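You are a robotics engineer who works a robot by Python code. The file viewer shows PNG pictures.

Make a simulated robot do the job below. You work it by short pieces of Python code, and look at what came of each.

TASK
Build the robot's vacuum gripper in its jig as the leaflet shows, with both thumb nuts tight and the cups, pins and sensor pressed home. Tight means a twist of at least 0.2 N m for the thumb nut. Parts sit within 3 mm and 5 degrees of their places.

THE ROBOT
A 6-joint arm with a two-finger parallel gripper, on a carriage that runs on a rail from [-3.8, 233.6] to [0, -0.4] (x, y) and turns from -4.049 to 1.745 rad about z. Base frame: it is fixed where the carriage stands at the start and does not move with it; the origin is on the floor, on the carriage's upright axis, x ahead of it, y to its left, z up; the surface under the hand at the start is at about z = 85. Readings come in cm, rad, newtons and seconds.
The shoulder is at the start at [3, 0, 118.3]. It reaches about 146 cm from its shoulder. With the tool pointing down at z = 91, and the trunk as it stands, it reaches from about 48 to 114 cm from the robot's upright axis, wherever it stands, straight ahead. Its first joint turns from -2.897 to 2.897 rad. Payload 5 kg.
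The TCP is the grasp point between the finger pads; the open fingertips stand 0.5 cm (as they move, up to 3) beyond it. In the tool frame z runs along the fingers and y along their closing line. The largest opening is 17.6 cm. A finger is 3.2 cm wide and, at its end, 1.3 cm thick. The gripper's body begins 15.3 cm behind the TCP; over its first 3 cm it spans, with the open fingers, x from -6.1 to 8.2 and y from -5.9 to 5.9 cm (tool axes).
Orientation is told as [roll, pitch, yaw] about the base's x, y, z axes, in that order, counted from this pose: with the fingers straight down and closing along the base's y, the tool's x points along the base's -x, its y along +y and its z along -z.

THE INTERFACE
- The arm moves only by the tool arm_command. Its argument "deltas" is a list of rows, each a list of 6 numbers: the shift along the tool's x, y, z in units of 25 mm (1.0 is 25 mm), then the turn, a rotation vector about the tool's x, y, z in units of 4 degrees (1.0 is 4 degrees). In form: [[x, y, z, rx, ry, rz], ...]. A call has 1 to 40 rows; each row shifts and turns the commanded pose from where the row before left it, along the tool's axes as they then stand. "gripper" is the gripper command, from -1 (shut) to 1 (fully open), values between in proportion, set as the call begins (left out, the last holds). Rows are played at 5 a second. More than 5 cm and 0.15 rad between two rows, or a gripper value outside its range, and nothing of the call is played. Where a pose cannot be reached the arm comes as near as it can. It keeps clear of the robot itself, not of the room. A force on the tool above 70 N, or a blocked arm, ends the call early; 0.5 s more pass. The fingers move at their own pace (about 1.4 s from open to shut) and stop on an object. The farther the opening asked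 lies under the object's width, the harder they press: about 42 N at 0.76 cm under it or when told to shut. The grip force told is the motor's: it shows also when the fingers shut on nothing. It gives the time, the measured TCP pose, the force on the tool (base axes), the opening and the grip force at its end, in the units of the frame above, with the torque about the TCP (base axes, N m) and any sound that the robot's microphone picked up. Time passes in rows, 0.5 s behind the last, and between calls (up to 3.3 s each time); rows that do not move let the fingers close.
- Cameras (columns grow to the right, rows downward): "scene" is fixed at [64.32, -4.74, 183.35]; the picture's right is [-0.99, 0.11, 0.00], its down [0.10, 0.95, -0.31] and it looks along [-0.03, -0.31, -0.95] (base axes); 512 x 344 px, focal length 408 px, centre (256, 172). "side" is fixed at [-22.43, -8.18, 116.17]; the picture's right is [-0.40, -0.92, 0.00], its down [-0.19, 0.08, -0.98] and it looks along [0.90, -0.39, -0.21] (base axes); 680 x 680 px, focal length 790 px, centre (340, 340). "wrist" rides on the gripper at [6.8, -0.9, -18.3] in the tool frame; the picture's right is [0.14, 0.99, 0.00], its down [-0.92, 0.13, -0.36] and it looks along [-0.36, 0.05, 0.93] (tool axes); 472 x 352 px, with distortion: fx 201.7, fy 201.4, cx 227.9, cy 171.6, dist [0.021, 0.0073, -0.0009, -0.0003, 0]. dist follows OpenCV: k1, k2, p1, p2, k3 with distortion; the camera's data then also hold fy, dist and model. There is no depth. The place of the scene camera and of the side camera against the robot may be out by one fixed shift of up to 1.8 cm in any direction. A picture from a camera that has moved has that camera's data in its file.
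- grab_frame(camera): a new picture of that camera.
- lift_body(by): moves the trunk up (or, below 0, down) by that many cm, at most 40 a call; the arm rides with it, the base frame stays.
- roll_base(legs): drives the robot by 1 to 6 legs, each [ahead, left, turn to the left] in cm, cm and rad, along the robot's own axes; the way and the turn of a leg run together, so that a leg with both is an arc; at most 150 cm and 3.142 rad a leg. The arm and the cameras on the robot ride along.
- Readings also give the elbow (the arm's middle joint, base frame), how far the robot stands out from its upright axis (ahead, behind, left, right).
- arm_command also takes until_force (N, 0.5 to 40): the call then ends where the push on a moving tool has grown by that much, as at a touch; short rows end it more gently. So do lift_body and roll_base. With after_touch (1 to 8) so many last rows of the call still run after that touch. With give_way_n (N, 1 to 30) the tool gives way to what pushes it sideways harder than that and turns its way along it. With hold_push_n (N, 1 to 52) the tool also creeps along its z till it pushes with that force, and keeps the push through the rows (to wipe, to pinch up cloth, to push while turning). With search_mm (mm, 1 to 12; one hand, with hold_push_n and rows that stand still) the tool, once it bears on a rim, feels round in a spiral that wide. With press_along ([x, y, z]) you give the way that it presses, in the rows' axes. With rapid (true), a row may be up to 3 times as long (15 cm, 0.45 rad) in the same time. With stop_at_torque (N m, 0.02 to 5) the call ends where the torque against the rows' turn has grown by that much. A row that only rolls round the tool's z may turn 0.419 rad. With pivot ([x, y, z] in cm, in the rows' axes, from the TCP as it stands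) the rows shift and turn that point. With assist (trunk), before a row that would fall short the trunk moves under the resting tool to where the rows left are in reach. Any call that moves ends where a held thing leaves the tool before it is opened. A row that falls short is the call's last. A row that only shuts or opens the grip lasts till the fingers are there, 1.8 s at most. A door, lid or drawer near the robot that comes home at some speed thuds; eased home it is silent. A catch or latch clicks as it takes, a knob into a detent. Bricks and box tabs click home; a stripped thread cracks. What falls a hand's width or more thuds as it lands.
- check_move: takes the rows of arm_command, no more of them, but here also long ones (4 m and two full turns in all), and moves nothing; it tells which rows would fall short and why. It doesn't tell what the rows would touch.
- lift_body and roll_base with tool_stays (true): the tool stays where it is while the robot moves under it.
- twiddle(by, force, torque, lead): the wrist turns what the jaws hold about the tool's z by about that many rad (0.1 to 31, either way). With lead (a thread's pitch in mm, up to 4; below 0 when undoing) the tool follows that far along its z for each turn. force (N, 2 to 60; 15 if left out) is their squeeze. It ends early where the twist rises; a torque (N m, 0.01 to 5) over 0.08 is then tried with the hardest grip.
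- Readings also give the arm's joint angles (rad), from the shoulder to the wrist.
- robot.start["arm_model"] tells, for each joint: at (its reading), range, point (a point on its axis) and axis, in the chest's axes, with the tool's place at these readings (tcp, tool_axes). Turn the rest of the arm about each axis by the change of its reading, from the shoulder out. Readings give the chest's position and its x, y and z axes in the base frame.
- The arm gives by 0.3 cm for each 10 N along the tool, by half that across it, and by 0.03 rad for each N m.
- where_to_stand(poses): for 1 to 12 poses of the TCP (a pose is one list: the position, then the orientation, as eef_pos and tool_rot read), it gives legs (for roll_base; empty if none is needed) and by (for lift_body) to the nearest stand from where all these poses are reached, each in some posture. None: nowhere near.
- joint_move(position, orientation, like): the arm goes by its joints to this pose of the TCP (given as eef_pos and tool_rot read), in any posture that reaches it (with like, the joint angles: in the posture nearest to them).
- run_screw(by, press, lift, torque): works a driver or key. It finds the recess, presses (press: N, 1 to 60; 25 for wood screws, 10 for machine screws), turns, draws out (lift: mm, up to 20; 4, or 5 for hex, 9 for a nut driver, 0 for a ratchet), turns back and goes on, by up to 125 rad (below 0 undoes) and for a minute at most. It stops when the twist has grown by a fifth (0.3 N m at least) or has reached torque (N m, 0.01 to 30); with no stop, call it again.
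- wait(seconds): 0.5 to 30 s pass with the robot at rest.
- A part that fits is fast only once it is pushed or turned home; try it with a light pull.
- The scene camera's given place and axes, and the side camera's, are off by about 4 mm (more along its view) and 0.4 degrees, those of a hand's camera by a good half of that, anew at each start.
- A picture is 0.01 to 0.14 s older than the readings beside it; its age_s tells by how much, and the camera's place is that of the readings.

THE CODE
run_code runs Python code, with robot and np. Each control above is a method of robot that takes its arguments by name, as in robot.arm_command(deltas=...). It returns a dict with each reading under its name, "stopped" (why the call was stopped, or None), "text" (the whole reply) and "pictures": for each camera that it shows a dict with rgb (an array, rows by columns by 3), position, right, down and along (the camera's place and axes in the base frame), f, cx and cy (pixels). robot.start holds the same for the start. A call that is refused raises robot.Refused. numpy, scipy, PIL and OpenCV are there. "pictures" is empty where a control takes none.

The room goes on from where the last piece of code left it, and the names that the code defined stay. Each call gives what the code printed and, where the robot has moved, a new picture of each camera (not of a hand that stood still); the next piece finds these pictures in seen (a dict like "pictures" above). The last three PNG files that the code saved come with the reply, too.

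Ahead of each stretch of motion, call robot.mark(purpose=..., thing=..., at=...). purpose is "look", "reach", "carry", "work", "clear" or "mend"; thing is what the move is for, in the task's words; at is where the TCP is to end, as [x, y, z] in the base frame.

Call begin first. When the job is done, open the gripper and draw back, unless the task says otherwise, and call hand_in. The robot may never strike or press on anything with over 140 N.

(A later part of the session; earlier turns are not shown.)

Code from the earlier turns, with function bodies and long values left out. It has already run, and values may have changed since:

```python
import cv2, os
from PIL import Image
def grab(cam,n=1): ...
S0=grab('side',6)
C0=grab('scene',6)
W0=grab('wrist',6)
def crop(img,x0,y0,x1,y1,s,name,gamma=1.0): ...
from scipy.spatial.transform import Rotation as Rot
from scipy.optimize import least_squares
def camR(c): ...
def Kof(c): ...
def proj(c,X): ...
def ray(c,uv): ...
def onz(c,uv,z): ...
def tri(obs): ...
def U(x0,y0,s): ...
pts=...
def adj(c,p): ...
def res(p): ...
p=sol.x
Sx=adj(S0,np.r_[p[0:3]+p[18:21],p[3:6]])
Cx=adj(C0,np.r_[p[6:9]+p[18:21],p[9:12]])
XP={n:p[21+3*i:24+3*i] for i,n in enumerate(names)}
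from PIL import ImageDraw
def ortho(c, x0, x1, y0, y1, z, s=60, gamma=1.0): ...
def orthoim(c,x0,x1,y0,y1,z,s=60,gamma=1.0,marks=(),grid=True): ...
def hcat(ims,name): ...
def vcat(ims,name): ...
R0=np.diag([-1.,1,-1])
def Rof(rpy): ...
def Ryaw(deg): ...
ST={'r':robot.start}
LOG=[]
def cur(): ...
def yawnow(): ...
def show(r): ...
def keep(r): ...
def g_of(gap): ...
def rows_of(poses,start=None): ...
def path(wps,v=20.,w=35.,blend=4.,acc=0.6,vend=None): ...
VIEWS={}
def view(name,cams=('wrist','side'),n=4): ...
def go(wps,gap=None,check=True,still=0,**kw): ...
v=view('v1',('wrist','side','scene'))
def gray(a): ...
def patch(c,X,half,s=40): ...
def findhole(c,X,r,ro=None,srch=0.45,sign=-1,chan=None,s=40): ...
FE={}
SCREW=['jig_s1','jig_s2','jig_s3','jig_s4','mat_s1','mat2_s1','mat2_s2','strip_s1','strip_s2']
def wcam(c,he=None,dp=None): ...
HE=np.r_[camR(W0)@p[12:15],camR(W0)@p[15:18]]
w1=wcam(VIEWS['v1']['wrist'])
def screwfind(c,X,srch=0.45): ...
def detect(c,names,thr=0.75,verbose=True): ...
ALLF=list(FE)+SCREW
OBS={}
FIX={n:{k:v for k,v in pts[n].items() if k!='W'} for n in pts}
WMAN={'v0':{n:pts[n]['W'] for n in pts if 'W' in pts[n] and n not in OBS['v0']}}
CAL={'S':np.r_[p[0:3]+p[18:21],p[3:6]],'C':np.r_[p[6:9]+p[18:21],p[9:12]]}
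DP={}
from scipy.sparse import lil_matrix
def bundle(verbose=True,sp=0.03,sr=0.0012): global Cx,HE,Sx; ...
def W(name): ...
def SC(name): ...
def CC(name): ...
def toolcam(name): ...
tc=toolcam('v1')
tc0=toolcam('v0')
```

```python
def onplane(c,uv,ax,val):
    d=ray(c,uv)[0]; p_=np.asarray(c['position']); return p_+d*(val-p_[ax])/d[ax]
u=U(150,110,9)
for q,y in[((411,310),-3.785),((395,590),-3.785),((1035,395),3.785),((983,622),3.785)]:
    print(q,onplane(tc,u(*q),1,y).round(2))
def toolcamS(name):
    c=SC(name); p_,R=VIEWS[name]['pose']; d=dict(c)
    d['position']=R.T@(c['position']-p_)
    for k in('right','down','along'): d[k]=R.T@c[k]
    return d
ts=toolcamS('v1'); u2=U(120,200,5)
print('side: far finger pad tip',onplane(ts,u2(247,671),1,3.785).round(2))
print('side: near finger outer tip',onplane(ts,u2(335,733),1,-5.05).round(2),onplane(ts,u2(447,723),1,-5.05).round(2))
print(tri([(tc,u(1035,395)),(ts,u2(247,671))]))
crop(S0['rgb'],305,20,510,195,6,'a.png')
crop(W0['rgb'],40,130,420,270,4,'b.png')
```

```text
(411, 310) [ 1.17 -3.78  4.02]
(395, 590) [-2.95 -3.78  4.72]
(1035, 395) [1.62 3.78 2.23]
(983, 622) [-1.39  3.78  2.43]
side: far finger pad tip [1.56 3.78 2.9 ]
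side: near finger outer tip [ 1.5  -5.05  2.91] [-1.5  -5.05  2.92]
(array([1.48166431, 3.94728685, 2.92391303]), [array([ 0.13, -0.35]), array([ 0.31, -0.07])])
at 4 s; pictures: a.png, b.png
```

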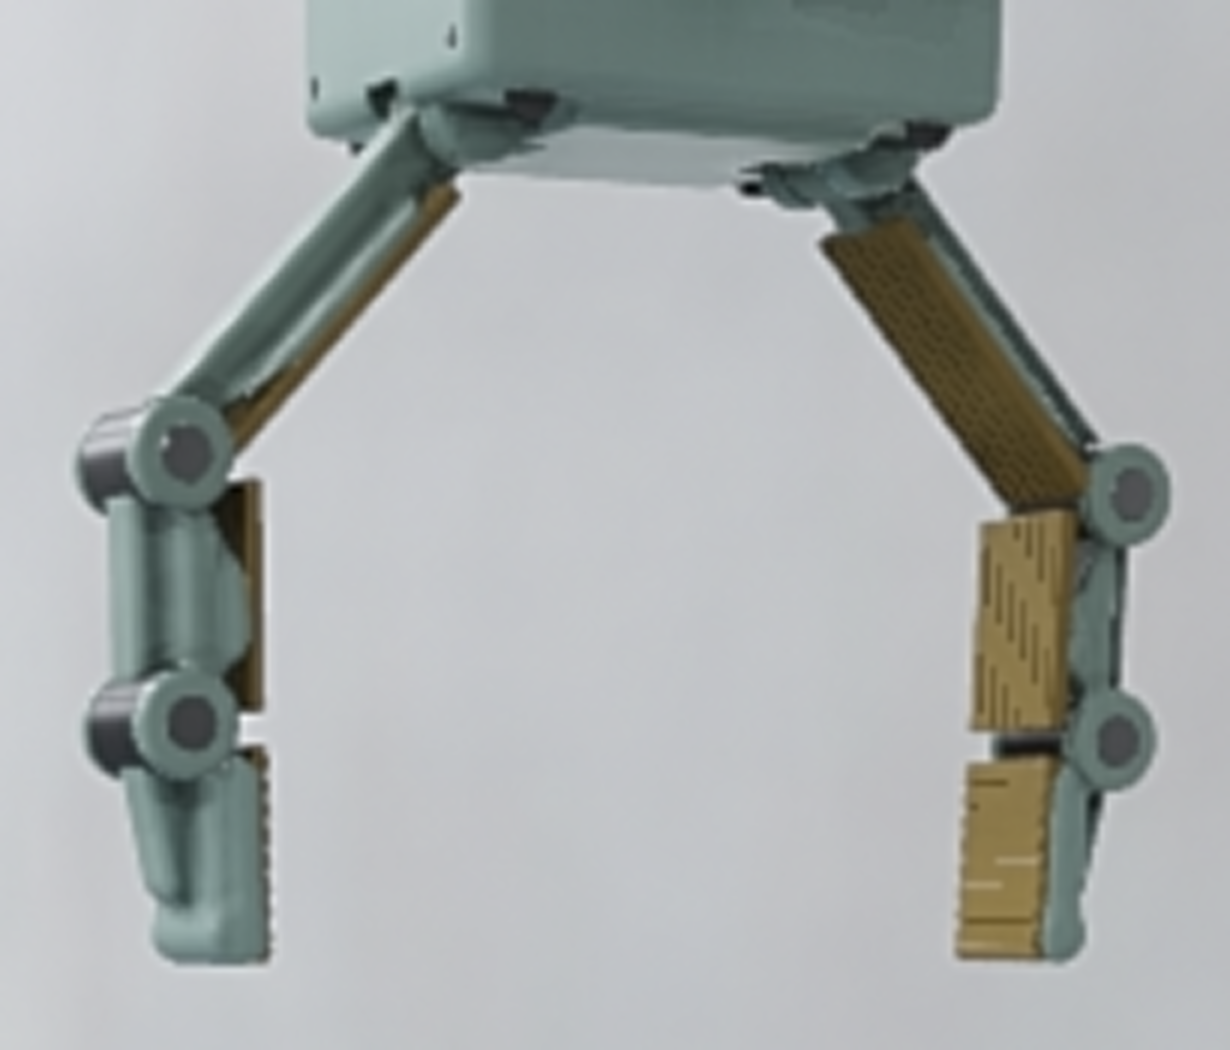

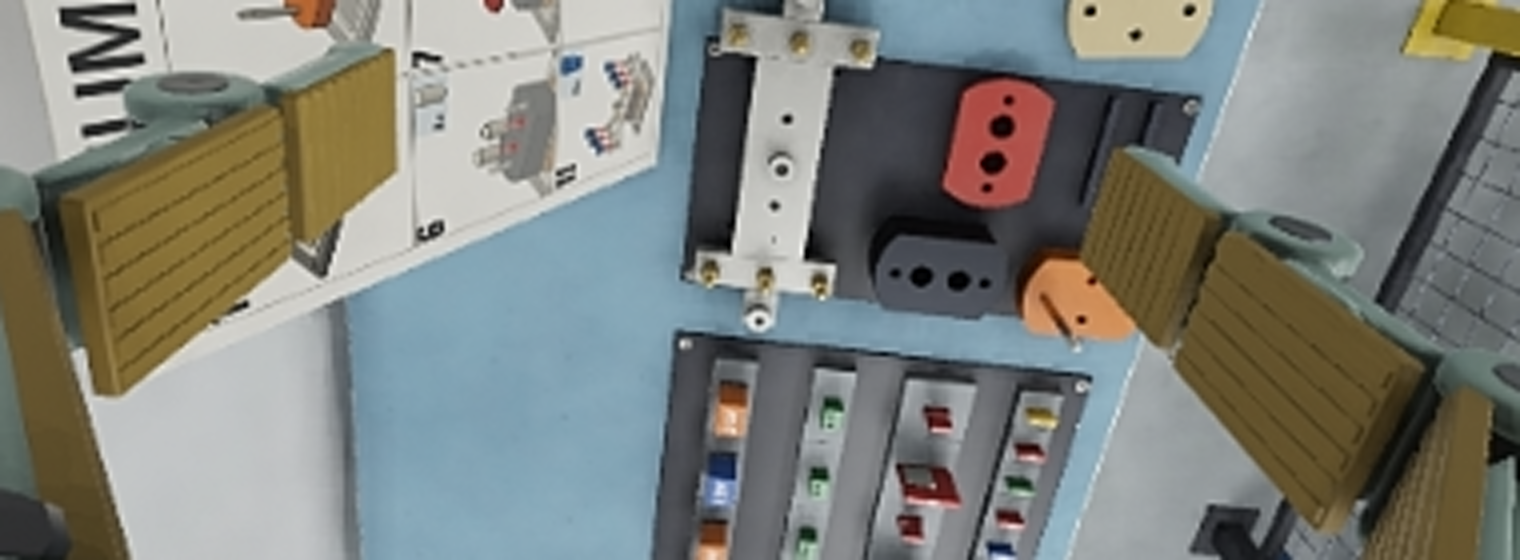

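```python
ub=U(40,130,4)
FING={'v0':[(ub(393,47),1,-1),(ub(397,170),-1,-1),(ub(1117,148),1,1),(ub(1081,250),-1,1)],
      'v1':[(u(411,310),1,-1),(u(395,590),-1,-1),(u(1035,395),1,1),(u(983,622),-1,1)]}
# nominal camera in tool frame: mean over the views
def nomcam():
    Ps=[];Rs=[]
    for n,v in VIEWS.items():
        p_,R=v['pose']; c=v['wrist']; Ps.append(R.T@(c['position']-p_)); Rs.append(camR(c)@R)
    Rm=np.mean(Rs,0); a,_,b=np.linalg.svd(Rm); Rm=a@b
    return dict(W0,position=np.mean(Ps,0),right=Rm[0],down=Rm[1],along=Rm[2]),np.array(Ps)
NOM,Ps=nomcam(); print(Ps)
def ffit(x):
    c=wcam(NOM,x[:6]); r=[]
    for i,v in enumerate(FING):
        for q,sx,sy in FING[v]: r+=list((proj(c,[sx*x[6],sy*VIEWS[v]['gap']/2,x[7+i]])[0]-q)/0.3)
    return np.r_[r,(x[:3]-HE[:3])/0.15,(x[3:6]-HE[3:])/0.002,(x[8]-2.92)/0.05]
s=least_squares(ffit,np.r_[HE,1.5,0.5,2.92]); print(s.x.round(4),s.fun.round(1))
```

```text
[[  6.783373    -0.83467473 -18.27596697]
 [  6.86017867  -0.78019636 -18.32847627]]
[-1.6300e-01 -2.1980e-01  1.7670e-01  3.2000e-03 -9.0000e-04  2.5000e-03
  1.5711e+00  9.0010e-01  2.8891e+00] [  1.5   2.1   0.8   1.5  -1.3  -3.8  -0.8   4.7  -1.8   0.9  -2.9 -11.2
   1.8   0.3   2.5   4.8  -0.8  -1.2   1.5   0.6   0.3   1.8  -0.6]
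at 4 s; pictures: none, as the robot has not moved
```

```python
def ov(c,box,s,pts3=(),lines=(),gamma=1.0,circles=()):
    x0,y0,x1,y1=box
    a=np.clip(np.asarray(c['rgb'],np.float32),0,255)
    if gamma!=1: a=255*(a/255)**gamma
    a=cv2.resize(a[y0:y1,x0:x1],None,fx=s,fy=s,interpolation=cv2.INTER_CUBIC)
    im=Image.fromarray(np.clip(a,0,255).astype(np.uint8)); d=ImageDraw.Draw(im)
    T=lambda X:(proj(c,X)-[x0,y0]+0.5)*s-0.5
    for X in pts3:
        q=T(X)[0]; d.line([(q[0]-5,q[1]),(q[0]+5,q[1])],fill=(255,0,255)); d.line([(q[0],q[1]-5),(q[0],q[1]+5)],fill=(255,0,255))
    for L in lines: d.line([tuple(q) for q in T(np.array(L))],fill=(0,255,0))
    for X,r_ in circles:
        t=np.linspace(0,2*np.pi,40); d.line([tuple(q) for q in T(np.asarray(X)+r_*np.c_[np.cos(t),np.sin(t),0*t])],fill=(255,0,255))
    return im
def padlines(gap,z,hx=1.5):
    return [[(hx,sy*gap/2,z-4),(hx,sy*gap/2,z),(-hx,sy*gap/2,z),(-hx,sy*gap/2,z-4)] for sy in(-1,1)]
c=dict(wcam(NOM),rgb=VIEWS['v1']['wrist']['rgb'])
a=ov(c,(160,130,300,230),10,lines=padlines(7.57,2.92))
c=dict(wcam(NOM),rgb=W0['rgb'])
b=ov(c,(90,130,370,230),5,lines=padlines(17.63,0.5))
vcat([a,b],'a.png')
```

```text
at 4 s; pictures: a.png
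```

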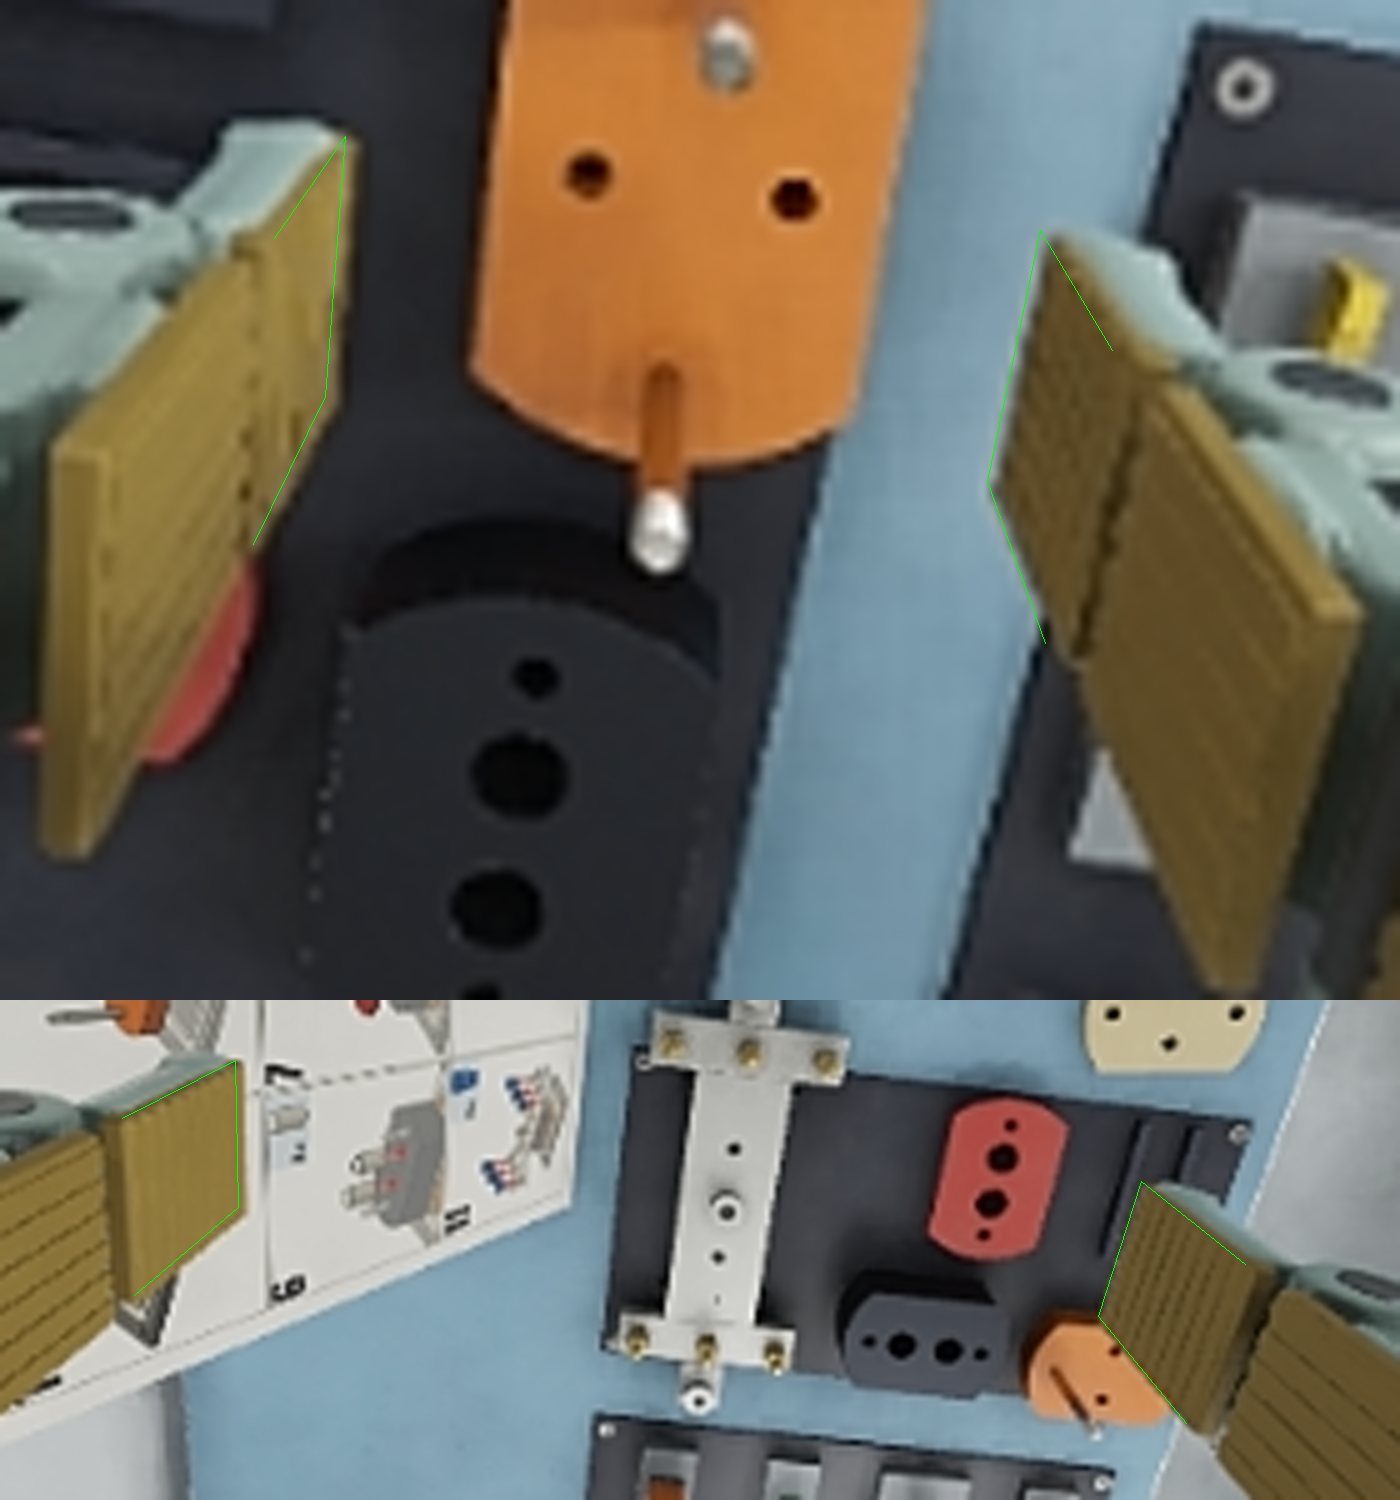

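```python
uo=U(160,130,10); uo2=U(90,130,5)
FING=[(uo(358,143),(1.5,-3.785,2.92)),(uo(341,408),(-1.5,-3.785,2.92)),(uo(1052,238),(1.5,3.785,2.92)),(uo(996,490),(-1.5,3.785,2.92)),
      (uo2(241,60),(1.5,-8.815,0.5)),(uo2(245,213),(-1.5,-8.815,0.5)),(uo2(1147,185),(1.5,8.815,0.5)),(uo2(1102,316),(-1.5,8.815,0.5))]
import inspect
def fingres(he):
    c=wcam(NOM,he); return ((proj(c,np.array([f[1] for f in FING]))-np.array([f[0] for f in FING]))/0.45).ravel()
def bundle(verbose=True,sp=0.03,sr=0.0012):
    global HE,Sx,Cx,NOM
    NOM,_=nomcam()
    vs=list(OBS); names=sorted(set(FIX)|{n for v in vs for n in OBS[v]})
    cnt={n:len(FIX.get(n,{}))+sum(n in OBS[v] or n in WMAN.get(v,{}) for v in vs) for n in names}
    names=[n for n in names if cnt[n]>=2]; ix={n:i for i,n in enumerate(names)}
    o=18+6*len(vs)
    x0=np.r_[HE,CAL['S'],CAL['C'],np.concatenate([DP.get(v,np.zeros(6)) for v in vs]),np.concatenate([XP[n] for n in names])]
    groups=[]
    for k in'SC':
        nn=[n for n in names if k in FIX.get(n,{})]; groups.append((k,nn,np.array([FIX[n][k] for n in nn]),np.full(len(nn),0.3)))
    for v in vs:
        a=[n for n in OBS[v] if n in ix]; b=[n for n in WMAN.get(v,{}) if n in ix]
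        if a+b: groups.append((v,a+b,np.array([OBS[v][n] for n in a]+[WMAN[v][n] for n in b]),np.r_[np.full(len(a),0.15),np.full(len(b),0.4)]))
    def cam(x,k):
        if k=='S': return adj(S0,x[6:12])
        if k=='C': return adj(C0,x[12:18])
        i=vs.index(k); return wcam(VIEWS[k]['wrist'],x[:6],x[18+6*i:24+6*i])
    def f(x):
        X=x[o:].reshape(-1,3); r=[]
        for k,nn,uv,sg in groups: r.append(((proj(cam(x,k),X[[ix[n] for n in nn]])-uv)/sg[:,None]).ravel())
        r+=[x[:3]/0.25,x[3:6]/0.005,x[6:9]/1.2,x[9:12]/0.007,(x[12:15]-x[6:9])/0.55,x[15:18]/0.007]
        r.append((x[18:o].reshape(-1,6)/np.r_[[sp]*3,[sr]*3]).ravel())
        r.append(fingres(x[:6]))
        return np.concatenate(r)
    m=len(f(x0)); J=lil_matrix((m,len(x0)),dtype=int); row=0
    for k,nn,uv,sg in groups:
        cols=list(range(6,12)) if k=='S' else list(range(12,18)) if k=='C' else list(range(6))+list(range(18+6*vs.index(k),24+6*vs.index(k)))
        for n in nn:
            for c_ in cols+list(range(o+3*ix[n],o+3*ix[n]+3)): J[row,c_]=1; J[row+1,c_]=1
            row+=2
    for i in range(o): J[row+i,i]=1
    for i in range(3): J[row+12+i,6+i]=1
    J[row+o:,:6]=1
    x=x0.copy()
    from scipy.optimize._numdiff import approx_derivative, group_columns
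    gc=group_columns(J)
    for it in range(8):
        r=f(x); A=approx_derivative(f,x,method='2-point',abs_step=1e-6,sparsity=(J,gc)).toarray()
        wt=np.ones(m); wt[:row]=1/np.sqrt(np.sqrt(1+(r[:row]/1.5)**2))
        Aw=A*wt[:,None]; Hs=Aw.T@Aw; dx=-np.linalg.solve(Hs,Aw.T@(r*wt)); x+=dx
        if np.abs(dx).max()<1e-4: break
    r=f(x); sd=np.sqrt(np.diag(np.linalg.inv(Hs)))
    HE=x[:6].copy(); CAL['S']=x[6:12].copy(); CAL['C']=x[12:18].copy(); Sx=adj(S0,CAL['S']); Cx=adj(C0,CAL['C'])
    for i,v in enumerate(vs): DP[v]=x[18+6*i:24+6*i].copy()
    for n in names: XP[n]=x[o+3*ix[n]:o+3*ix[n]+3].copy()
    if verbose:
        print('rms',np.sqrt(np.mean(r[:row]**2)).round(2),'fing',np.sqrt(np.mean(r[row+o:]**2)).round(2),'HE',HE.round(4),'+-',sd[:6].round(4))
        print('DP',{v:DP[v].round(4).tolist() for v in vs[-2:]})
bundle()
for n in['or_d1','or_d2','or_t1','or_t2','jig_s1','jig_s2','jig_s3','jig_s4','mat_s1','cream_h1']: print(n,XP[n].round(2))
d=XP['or_d1']-XP['or_d2']; print((XP['or_d1']+XP['or_d2'])/2,np.degrees(np.arctan2(d[1],d[0])))
def outline(cx,cy,z,ang,R=4.15,hw=2.8):
    t=np.linspace(0,2*np.pi,120); q=np.c_[R*np.cos(t),np.clip(R*np.sin(t),-hw,hw)]
    a=np.radians(ang); M=np.array([[np.cos(a),-np.sin(a)],[np.sin(a),np.cos(a)]])
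    return np.c_[q@M.T+[cx,cy],np.full(len(t),z)]
ctr=(XP['or_d1']+XP['or_d2'])/2
ov(W('v1'),(190,105,270,200),12,lines=[outline(ctr[0],ctr[1],ctr[2],93.0)],pts3=[XP['or_t1'],XP['or_t2']]).save('a.png')
```

```text
rms 0.47 fing 0.81 HE [-0.1975 -0.0867 -0.0766  0.0032  0.0004 -0.0015] +- [0.0407 0.0443 0.0454 0.0019 0.0015 0.0016]
DP {'v0': [-0.0081, 0.0062, -0.0012, 0.0003, 0.0004, -0.0002], 'v1': [0.0076, -0.0065, 0.0017, -0.0003, -0.0, 0.0007]}
or_d1 [ 84.98 -30.74  86.76]
or_d2 [ 82.09 -30.9   86.76]
or_t1 [ 83.59 -33.72  92.65]
or_t2 [ 83.31 -27.89  92.63]
jig_s1 [ 49.09 -34.74  85.74]
jig_s2 [ 49.22 -41.54  85.75]
jig_s3 [ 61.07 -34.57  85.69]
jig_s4 [ 61.22 -41.34  85.71]
mat_s1 [ 70.15 -27.54  85.2 ]
cream_h1 [ 65.25 -35.36  85.18]
[ 83.53410311 -30.82158991  86.76070772] 3.2231777808270503
at 4 s; pictures: a.png
```

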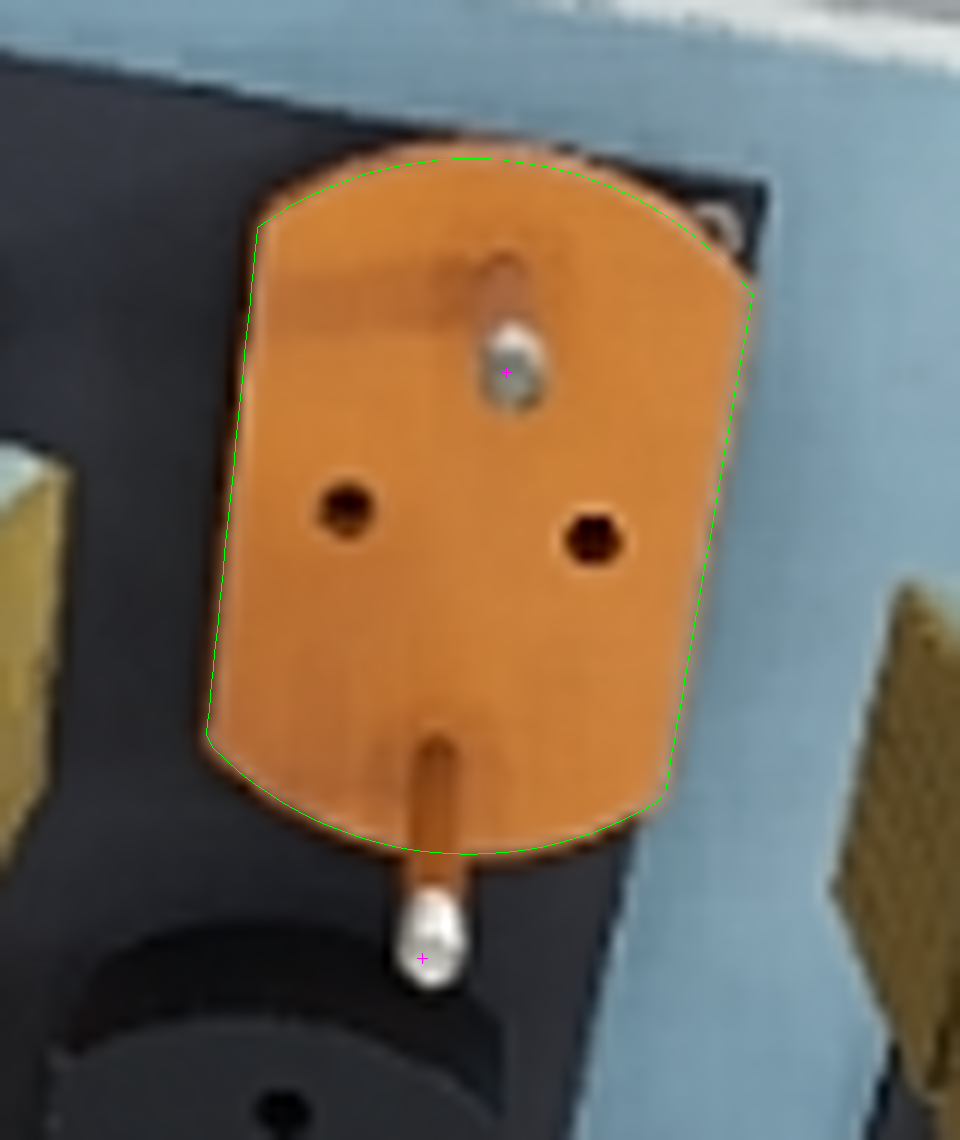

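```python
def tcpcam(c=None):
    c=c or ST['r']['pictures'].get('wrist') or grab('wrist')
    Rc=camR(c); a,_,b=np.linalg.svd(Rc); Rc=a@b
    R=Rc.T@camR(NOM); pos=np.asarray(c['position'])-R@NOM['position']
    return pos,np.degrees(Rot.from_matrix(R@R0.T).as_euler('xyz'))
def grip(gap,n=1):
    return keep(robot.arm_command(deltas=[[0.]*6]*n,gripper=g_of(gap) if gap>0 else -1.0))
r=go([(83.53,-30.82,89.0,-87.0)],v=10,still=0)
print(tcpcam())
v=view('v2')
hcat([ov(SC('v2'),(140,320,240,420),7),ov(W('v2'),(160,110,300,230),6)],'a.png')
```

```text
time:5.6 | eef_pos:[83.79, -30.74, 88.96] | tool_rot:[0.0, -0.001, -1.519] | wrist_force:[0.2, 0.5, -1.0] | ft_torque:[-0.01, 0.0, 0.01] | finger_gap:7.57 | gripper_force:0.0 | stopped: None
    {"joints allow a turn about the tool's z of": [1.745, -4.014]}
(array([ 83.68768523, -30.76675984,  89.05860409]), array([-1.29778241e-01, -2.18902556e-02, -8.68701012e+01]))
at 6 s; pictures: scene, wrist, side, a.png
```

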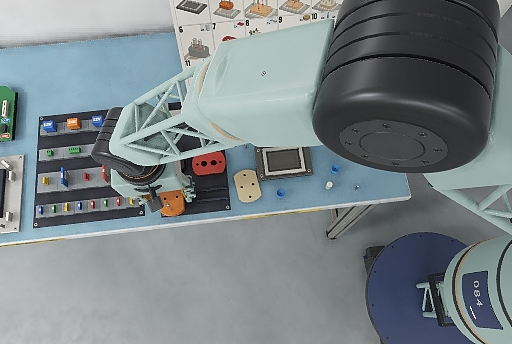

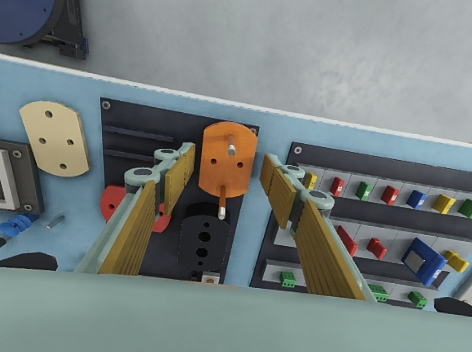

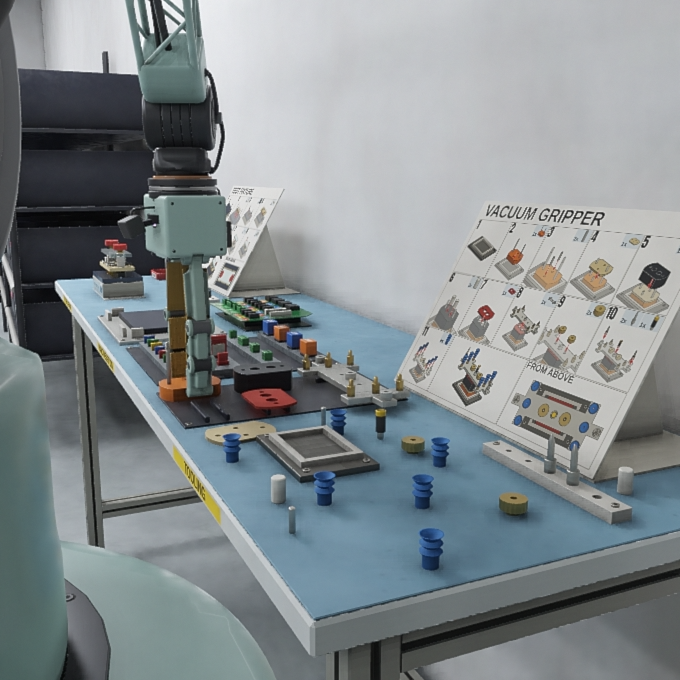

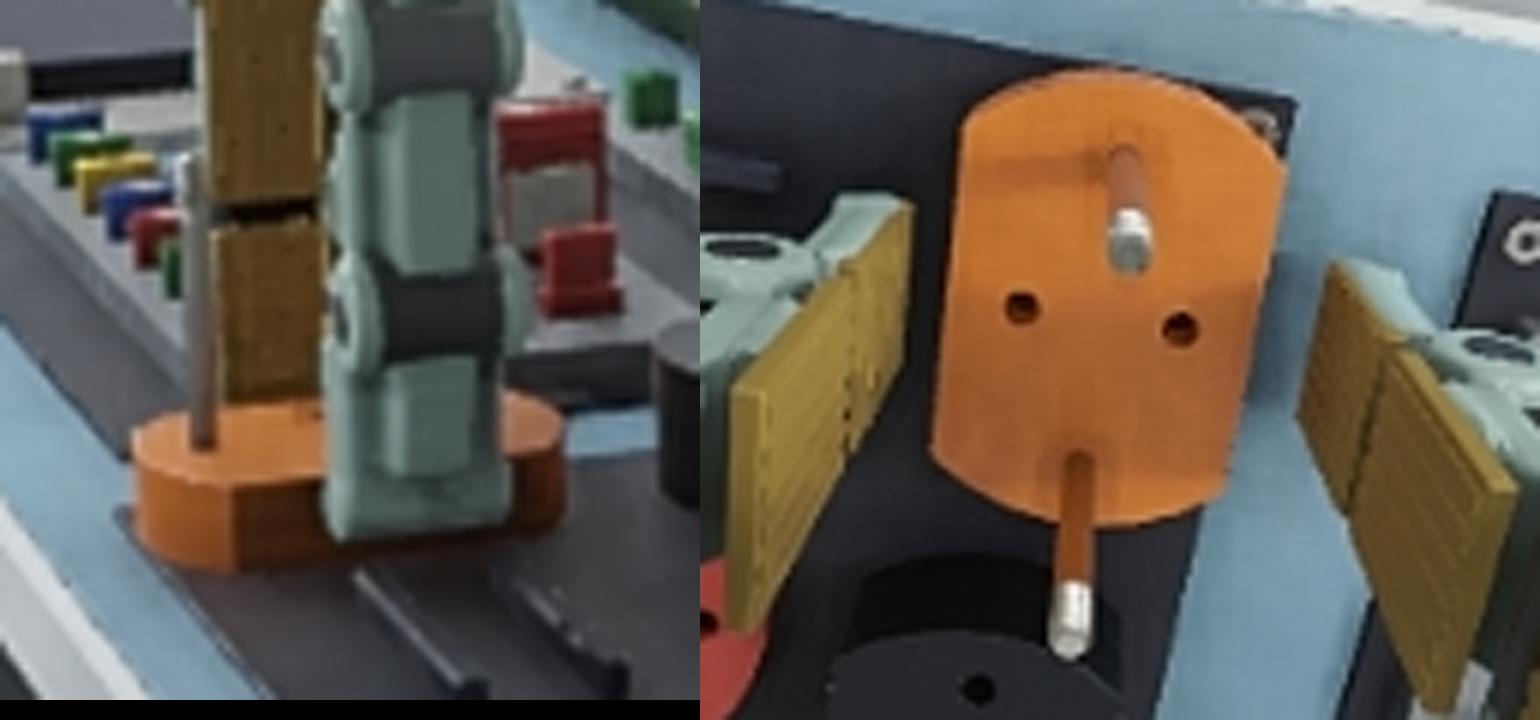

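```python
RAW=[]  # (reading pos, reading R, nominal camera pos, camera R)
def orthoR(M):
    a,_,b=np.linalg.svd(M); return a@b
for n,v in VIEWS.items(): RAW.append((v['pose'][0],v['pose'][1],np.array(v['wrist']['position']),orthoR(camR(v['wrist']))))
def nomcam():
    Ps=np.array([R.T@(cp-p_) for p_,R,cp,Rc in RAW]); Rm=orthoR(np.mean([Rc@R for p_,R,cp,Rc in RAW],0))
    pos=np.clip(Ps.mean(0),np.array([6.8,-0.9,-18.3])-0.05,np.array([6.8,-0.9,-18.3])+0.05)
    return dict(W0,position=pos,right=Rm[0],down=Rm[1],along=Rm[2]),Ps
NOM,Ps=nomcam(); print(Ps,NOM['position'])
def poseof(c):
    R=orthoR(camR(c)).T@camR(NOM); return np.asarray(c['position'])-R@NOM['position'],R
def cur(): return poseof(ST['cam'])
def eul(R): return np.degrees(Rot.from_matrix(R@R0.T).as_euler('xyz'))
def keep(r,quiet=False):
    ST['r']=r; c=r['pictures'].get('wrist') if r.get('pictures') else None
    if c is None: c=robot.grab_frame(camera='wrist')['pictures']['wrist']
    ST['cam']={k:x for k,x in c.items() if k!='rgb'}
    RAW.append((np.array(r['eef_pos']),Rof(r['tool_rot']),np.array(c['position']),orthoR(camR(c))))
    LOG.append({k:x for k,x in r.items() if k!='pictures'})
    if not quiet:
        p_,R=cur()
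        print(f"t={r['time']} tcp={p_.round(2).tolist()} rot={eul(R).round(2).tolist()} read={r['eef_pos']} F={r['wrist_force']} T={r['ft_torque']} gap={r['finger_gap']} gf={r['gripper_force']} stopped={r['stopped']}")
        known={'time','eef_pos','tool_rot','wrist_force','ft_torque','finger_gap','gripper_force','stopped','text','pictures','joint angles','elbow','trunk travel left (down, up)','robot x, y, heading','stands out','chest position','chest axes',"joints allow a turn about the tool's z of"}
        ex={k:x for k,x in r.items() if k not in known}
        if ex: print('    ',ex)
    return r
ST['cam']={k:x for k,x in VIEWS['v2']['wrist'].items() if k!='rgb'}
_path=path
def path(wps,**kw):
    p_,R=cur(); old=ST['r']; ST['r']=dict(old,tool_rot=np.radians(eul(R)).tolist())
    try: return _path(wps,**kw)
    finally: ST['r']=old
def toolcam(name):
    return dict(wcam(NOM),rgb=VIEWS[name]['wrist']['rgb'])
def pose(name): return poseof(VIEWS[name]['wrist'])
OBS['v2']=detect(W('v2'),ALLF,verbose=False); print(list(OBS['v2']))
bundle()
ctr=(XP['or_d1']+XP['or_d2'])/2; print(ctr,cur()[0])
```

```text
[[  6.783373    -0.83467473 -18.27596697]
 [  6.86017867  -0.78019636 -18.32847627]
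 [  6.7867427   -0.8888681  -18.40679594]] [  6.81009813  -0.85       -18.33707973]
['cream_h1', 'cream_h2', 'cream_d1', 'cream_d2', 'red_h1', 'red_h2', 'blk_h1', 'blk_h2', 'or_d1', 'or_d2', 'blk_b1', 'blk_b2', 'jig_s3', 'jig_s4', 'mat_s1', 'mat2_s1']
rms 0.5 fing 0.8 HE [-0.1532 -0.0861 -0.0463  0.0038  0.0006 -0.0005] +- [0.0382 0.0415 0.0453 0.0018 0.0014 0.0016]
DP {'v1': [-0.0016, 0.0194, 0.0055, 0.0005, 0.0009, 0.0007], 'v2': [0.0065, -0.0244, -0.0025, -0.0007, -0.0008, 0.0001]}
[ 83.54903303 -30.76087883  86.69959625] [ 83.73711544 -30.75694416  89.02567009]
at 6 s; pictures: none, as the robot has not moved
```

```python
def closeat(xyz,gap,yaw=None,n=2):
    p_,R=cur(); Q=R if yaw is None else Ryaw(yaw)
    q=np.array([p_[i] if xyz[i] is None else xyz[i] for i in range(3)])
    rows=rows_of([(q,Q)])+[[0.]*6]*n
    return keep(robot.arm_command(deltas=rows,gripper=g_of(gap) if gap>0 else -1.0))
r=closeat([ctr[0],ctr[1],None],4.9,n=3)
v=view('v3')
hcat([ov(SC('v3'),(140,320,240,420),7),ov(W('v3'),(160,110,300,230),6)],'a.png')
```

```text
t=6.8 tcp=[83.55, -30.63, 89.16] rot=[0.02, 0.0, -86.95] read=[83.63, -30.83, 89.05] F=[0.7, -0.2, -0.2] T=[0.0, 0.01, 0.0] gap=5.58 gf=36.8 stopped=None
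     {'mean force': [-0.04, -0.05, 0.24]}
at 7 s; pictures: scene, wrist, side, a.png
```

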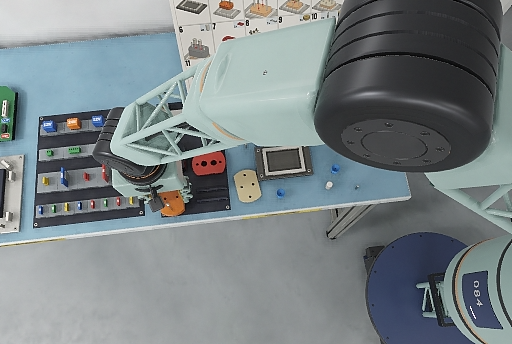

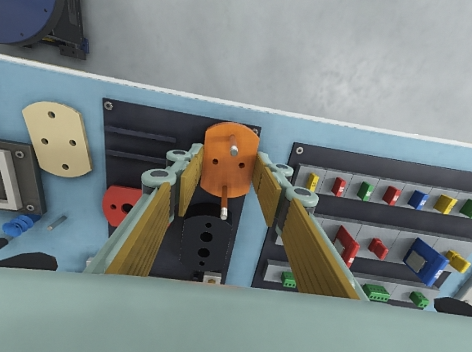

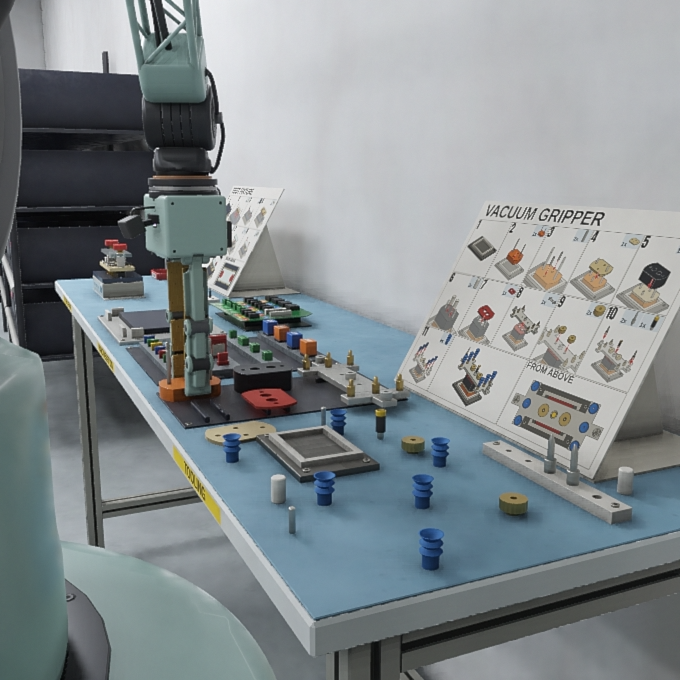

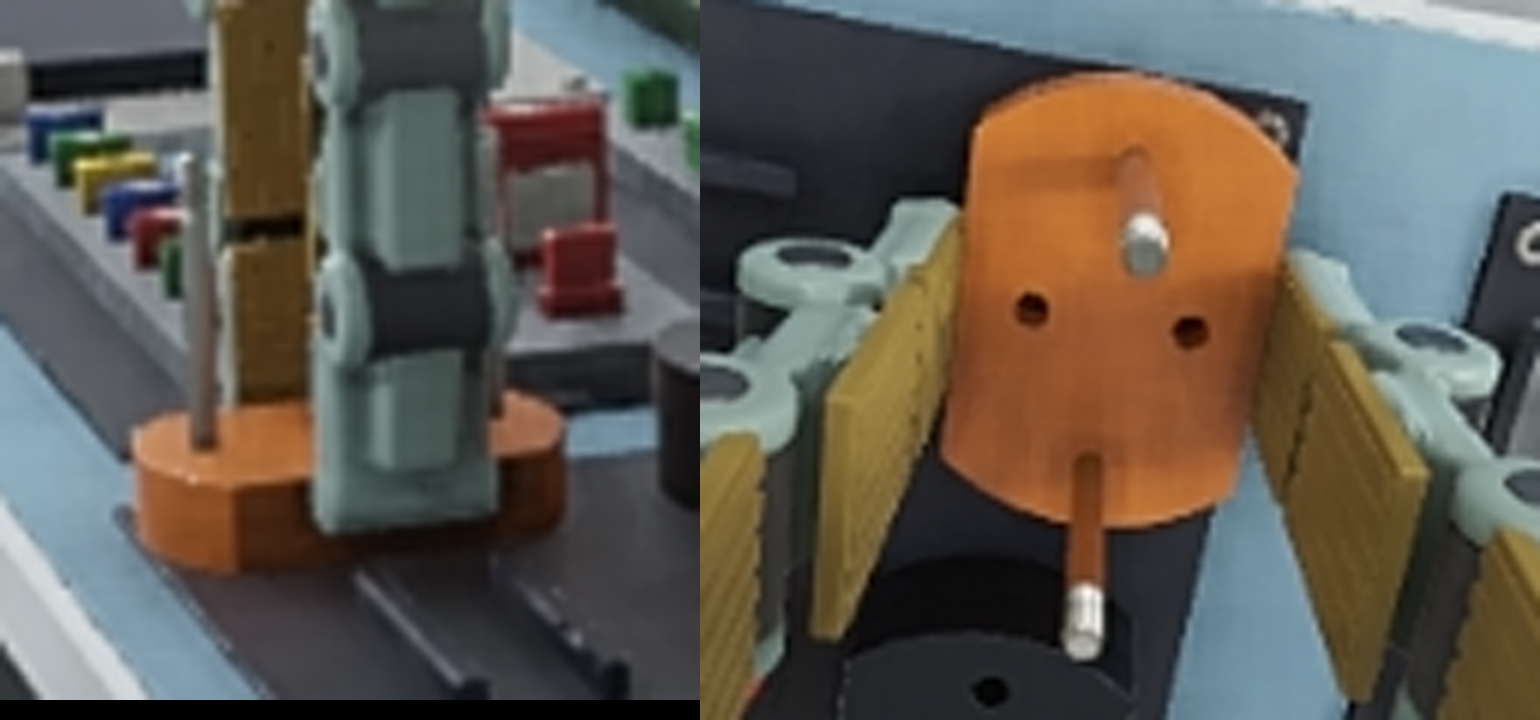

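```python
def rmean(Rs,w=None): return orthoR(np.average(Rs,axis=0,weights=w))
def meas():
    r=ST['r']; a=(np.array(r['eef_pos'],float),Rof(r['tool_rot'])); b=poseof(ST['cam'])
    return (a[0]+b[0])/2,rmean([a[1],b[1]])
EST={'p':np.array([83.55,-30.77,89.05]),'R':Ryaw(-86.95)}
def cur(): return EST['p'].copy(),EST['R'].copy()
def integrate(rows):
    p_,R=cur()
    for x in rows:
        p_=p_+R@(np.array(x[:3])*2.5); R=R@Rot.from_rotvec(np.radians(np.array(x[3:])*4)).as_matrix()
    return p_,R
def keep(r,rows=None,gain=0.25):
    ST['r']=r; c=r['pictures'].get('wrist') if r.get('pictures') else None
    if c is None: c=robot.grab_frame(camera='wrist')['pictures']['wrist']
    ST['cam']={k:x for k,x in c.items() if k!='rgb'}
    RAW.append((np.array(r['eef_pos']),Rof(r['tool_rot']),np.array(c['position']),orthoR(camR(c))))
    LOG.append({k:x for k,x in r.items() if k!='pictures'})
    mp,mR=meas()
    if rows is not None and not r['stopped']:
        p_,R=integrate(rows); F=np.linalg.norm(r.get('mean force',r['wrist_force']))
        g=gain if F<3 else 0
        EST['p']=p_+g*(mp-p_); EST['R']=rmean([R,mR],[1-g,g])
    else:
        EST['p']=mp; EST['R']=rmean([EST['R'] if rows is None else integrate(rows)[1],mR],[0.01,0.99])
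    print(f"t={r['time']} est={EST['p'].round(2).tolist()} {eul(EST['R']).round(2).tolist()} meas={mp.round(2).tolist()} {eul(mR).round(2).tolist()} F={r['wrist_force']} T={r['ft_torque']} gap={r['finger_gap']} gf={r['gripper_force']} stopped={r['stopped']}")
    known={'time','eef_pos','tool_rot','wrist_force','ft_torque','finger_gap','gripper_force','stopped','text','pictures','joint angles','elbow','trunk travel left (down, up)','robot x, y, heading','stands out','chest position','chest axes',"joints allow a turn about the tool's z of"}
    ex={k:x for k,x in r.items() if k not in known}
    if ex: print('    ',ex)
    return r
def cmd(rows,gap=None,**kw):
    if gap is not None: kw['gripper']=g_of(gap) if gap>0 else -1.0
    r=robot.arm_command(deltas=rows,**kw)
    special=any(k in kw for k in('hold_push_n','give_way_n','search_mm'))
    return keep(r,None if special else rows)
def go(wps,gap=None,check=True,still=0,pre=0,**kw):
    pk={k:kw.pop(k) for k in list(kw) if k in('v','w','blend','acc')}
    rows=[[0.]*6]*pre+rows_of(path(wps,**pk))+[[0.]*6]*still
    assert len(rows)<=40,len(rows)
    if check:
        c=robot.check_move(deltas=rows)
        if 'every row is in reach' not in c['text']:
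            print('CHECK',c['text']); raise RuntimeError('unreachable')
    r=cmd(rows,gap,**kw); ST['yaw']=ST['yaw_next']; return r
def closeat(xyz,gap,yaw=None,n=2):
    p_,R=cur(); Q=R if yaw is None else Ryaw(yaw)
    q=np.array([p_[i] if xyz[i] is None else xyz[i] for i in range(3)])
    return cmd(rows_of([(q,Q)])+[[0.]*6]*n,gap)
def camat(p_,R,c):
    Rc=camR(NOM)@R.T
    return dict(c,position=p_+R@NOM['position'],right=Rc[0],down=Rc[1],along=Rc[2])
def view(name,cams=('wrist','side'),n=4,free=True):
    d={c:grab(c,n) for c in cams}; mp,mR=meas(); p_,R=cur()
    if free: mp=(mp+p_)/2; mR=rmean([mR,R])
    d['wrist']=camat(mp,mR,d['wrist']); d['pose']=(mp,mR); d['gap']=ST['r']['finger_gap']; VIEWS[name]=d; DP.pop(name,None); OBS.pop(name,None); return d
NOM,_=nomcam(); _NOM=NOM
def nomcam(): return _NOM,None
for n,v in VIEWS.items():
    a=v['pose']; b=poseof(v['wrist'])
    if n=='v3': a=(np.array([83.63,-30.83,89.05]),b[1])
    v['pose']=((a[0]+b[0])/2,rmean([a[1],b[1]])); v['wrist']=camat(*v['pose'],v['wrist'])
DP.clear()
def pose(name):
    c=adj(VIEWS[name]['wrist'],DP.get(name,np.zeros(6))); return poseof(c)
STATIC=set(ALLF)
def fix(name,setest=True,skip=(),verbose=False,thr=0.8):
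    names=[n for n in ALLF if n in STATIC and n not in skip]
    o=detect(W(name),names,thr,verbose=False)
    if len(o)>=3:
        c=W(name); e={n:(onz(c,o[n],XP[n][2])[0]-XP[n])[:2] for n in o}; med=np.median(list(e.values()),0)
        o={n:o[n] for n in o if np.linalg.norm(e[n]-med)<0.15}
    OBS[name]=o; bundle(verbose,sp=0.055,sr=0.0012)
    p_,R=pose(name); print('fix',name,len(o),'features; tcp',p_.round(2),eul(R).round(2),'est was',EST['p'].round(2))
    if setest: EST['p']=p_
    return o
OBS['v3']=detect(W('v3'),[n for n in ALLF if not n.startswith('or_')],verbose=False)
bundle(sp=0.055)
p_,R=pose('v3'); print(p_,eul(R)); 
c=W('v3'); h=[findhole(c,XP[n],0.27,0.55)[0] for n in('or_d1','or_d2')]
hb=[R.T@(x-p_) for x in h]; print('holes in tool',np.round(hb,2)); print({n:XP[n].round(2) for n in['or_d1','jig_s1','jig_s2','jig_s3','jig_s4']})
JC=np.mean([XP['jig_s%d'%i] for i in(1,2,3,4)],0); print(JC)
STATIC-={'or_d1','or_d2'}
EST['p']=p_
robot.mark(purpose='carry',thing='orange base plate into the jig',at=[JC[0],JC[1],89.6])
r=go([(p_[0],p_[1],94.0,-86.9),(JC[0],JC[1],94.5,1.0),(JC[0],JC[1],90.8,1.0)],blend=3.5,v=18,w=35)
v=view('v4',('wrist','side','scene')); fix('v4',verbose=True)
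hcat([ov(SC('v4'),(245,370,395,490),5),ov(W('v4'),(160,90,300,230),5)],'a.png')
```

```text
rms 0.5 fing 0.81 HE [-0.1485 -0.0634 -0.0214  0.003   0.0004 -0.0003] +- [0.0416 0.0417 0.0454 0.0018 0.0016 0.0016]
DP {'v2': [0.0024, -0.0351, 0.036, -0.0003, -0.0004, 0.0006], 'v3': [-0.0188, -0.0352, -0.0323, -0.0003, 0.0004, 0.0002]}
[ 83.56845253 -30.79475419  89.07005445] [-7.03873894e-03 -2.80376981e-02 -8.69601863e+01]
holes in tool [[ 0.01  1.41  2.37]
 [ 0.04 -1.47  2.37]]
{'or_d1': array([ 85.01, -30.7 ,  86.7 ]), 'jig_s1': array([ 49.1 , -34.66,  85.67]), 'jig_s2': array([ 49.22, -41.47,  85.67]), 'jig_s3': array([ 61.09, -34.51,  85.63]), 'jig_s4': array([ 61.23, -41.28,  85.65])}
[ 55.15806153 -37.97989794  85.65358392]
t=10.7 est=[55.19, -38.02, 90.78] [0.05, -0.01, 0.94] meas=[55.28, -38.15, 90.74] [0.22, -0.04, 0.75] F=[-0.6, 0.2, -2.3] T=[-0.01, -0.04, 0.02] gap=5.58 gf=36.2 stopped=None
rms 0.5 fing 0.81 HE [-1.315e-01 -6.120e-02 -2.340e-02  3.100e-03 -3.000e-04  1.000e-04] +- [0.0388 0.0358 0.0449 0.0015 0.0015 0.0014]
DP {'v3': [-0.0158, -0.0372, -0.0052, -0.0005, 0.0006, 0.0002], 'v4': [-0.021, -0.0269, -0.0813, -0.0, 0.0008, -0.0]}
fix v4 12 features; tcp [ 55.2  -38.11  90.67] [0.14 0.02 0.84] est was [ 55.19 -38.02  90.78]
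at 11 s; pictures: scene, wrist, side, a.png
```

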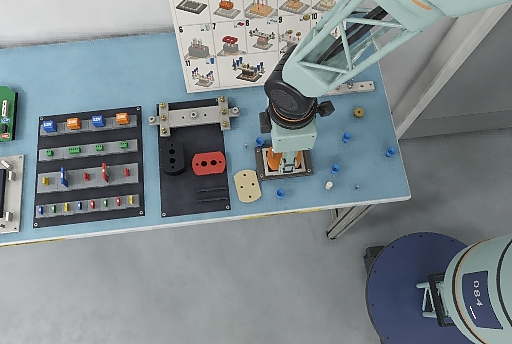

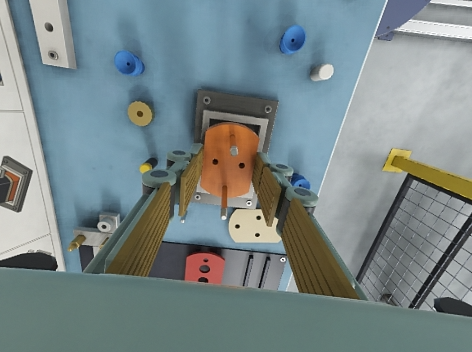

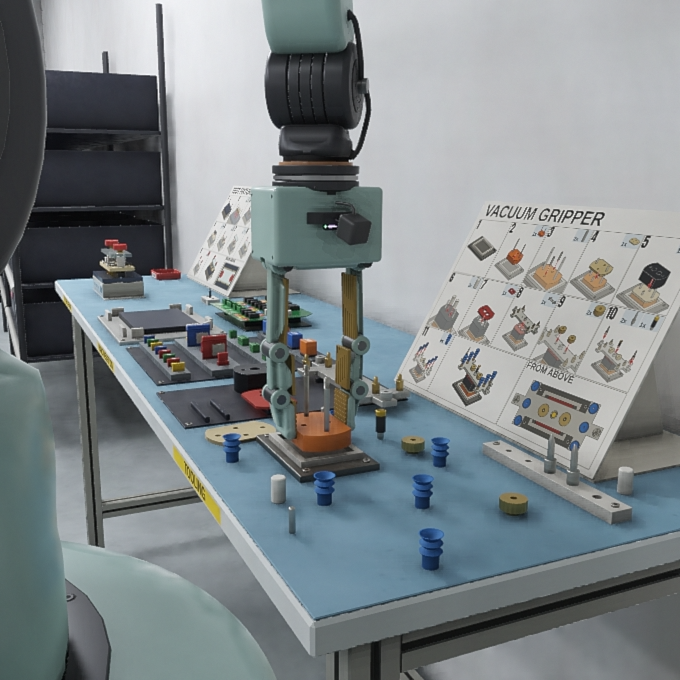

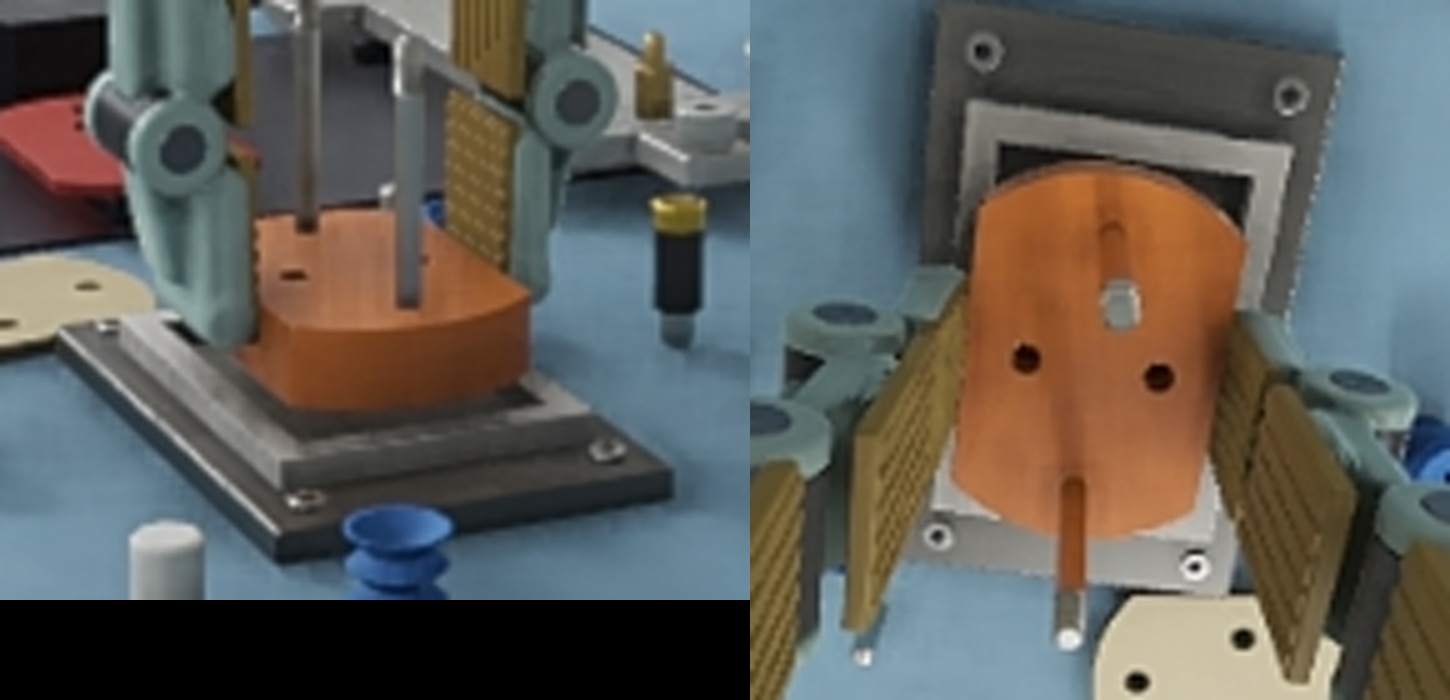

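```python
p_,R=pose('v4'); c=W('v4')
h=[findhole(c,p_+R@x,0.27,0.55)[0] for x in hb]; print('holes',np.round(h,2),[ (R.T@(x-p_)).round(2) for x in h])
bc=np.mean(h,0); d=h[0]-h[1]; ang=np.degrees(np.arctan2(d[1],d[0]))-90
J=[XP['jig_s%d'%i] for i in(1,2,3,4)]; JC=np.mean(J,0); e=(J[2]-J[0])+(J[3]-J[1]); e2=(J[0]-J[1])+(J[2]-J[3])
JA=(np.degrees(np.arctan2(e[1],e[0]))*3+np.degrees(np.arctan2(e2[1],e2[0]))-90)/4
print('base',bc,ang,'jig',JC,JA,np.degrees(np.arctan2(e[1],e[0])),np.degrees(np.arctan2(e2[1],e2[0]))-90,np.round(J,2))
def jig(x,y,z=0,c=None,a=None):
    c=JC if c is None else c; a=np.radians(JA if a is None else a)
    return np.array([c[0]+x*np.cos(a)-y*np.sin(a),c[1]+x*np.sin(a)+y*np.cos(a),z])
def rect(hx,hy,z): return [jig(sx*hx,sy*hy,z) for sx,sy in[(1,1),(1,-1),(-1,-1),(-1,1),(1,1)]]
zr=86.15
L=[rect(4.27,2.9,zr),rect(4.95,3.58,zr),outline(bc[0],bc[1],bc[2],ang,4.22,2.85),outline(bc[0],bc[1],bc[2]-1.74,ang,4.22,2.85)]
hcat([ov(SC('v4'),(255,400,385,485),7,lines=L),ov(W('v4'),(185,85,290,215),7,lines=L)],'a.png')
hcat([ov(Sx,(255,400,385,485),7,lines=L[:2]),ov(W('v0'),(280,40,355,125),9,lines=L[:2])],'b.png')
```

```text
holes [[ 55.18 -36.67  88.31]
 [ 55.2  -39.57  88.3 ]] [array([-0.01,  1.43,  2.37]), array([ 0.02, -1.46,  2.37])]
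base [ 55.19329246 -38.11991278  88.30485729] 0.3688254046392956 jig [ 55.193012   -37.95250469  85.73017917] 0.8293016094331271 0.79674074753288 0.9269841951338691 [[ 49.15 -34.64  85.74]
 [ 49.25 -41.43  85.75]
 [ 61.13 -34.48  85.71]
 [ 61.24 -41.26  85.71]]
at 11 s; pictures: a.png, b.png
```

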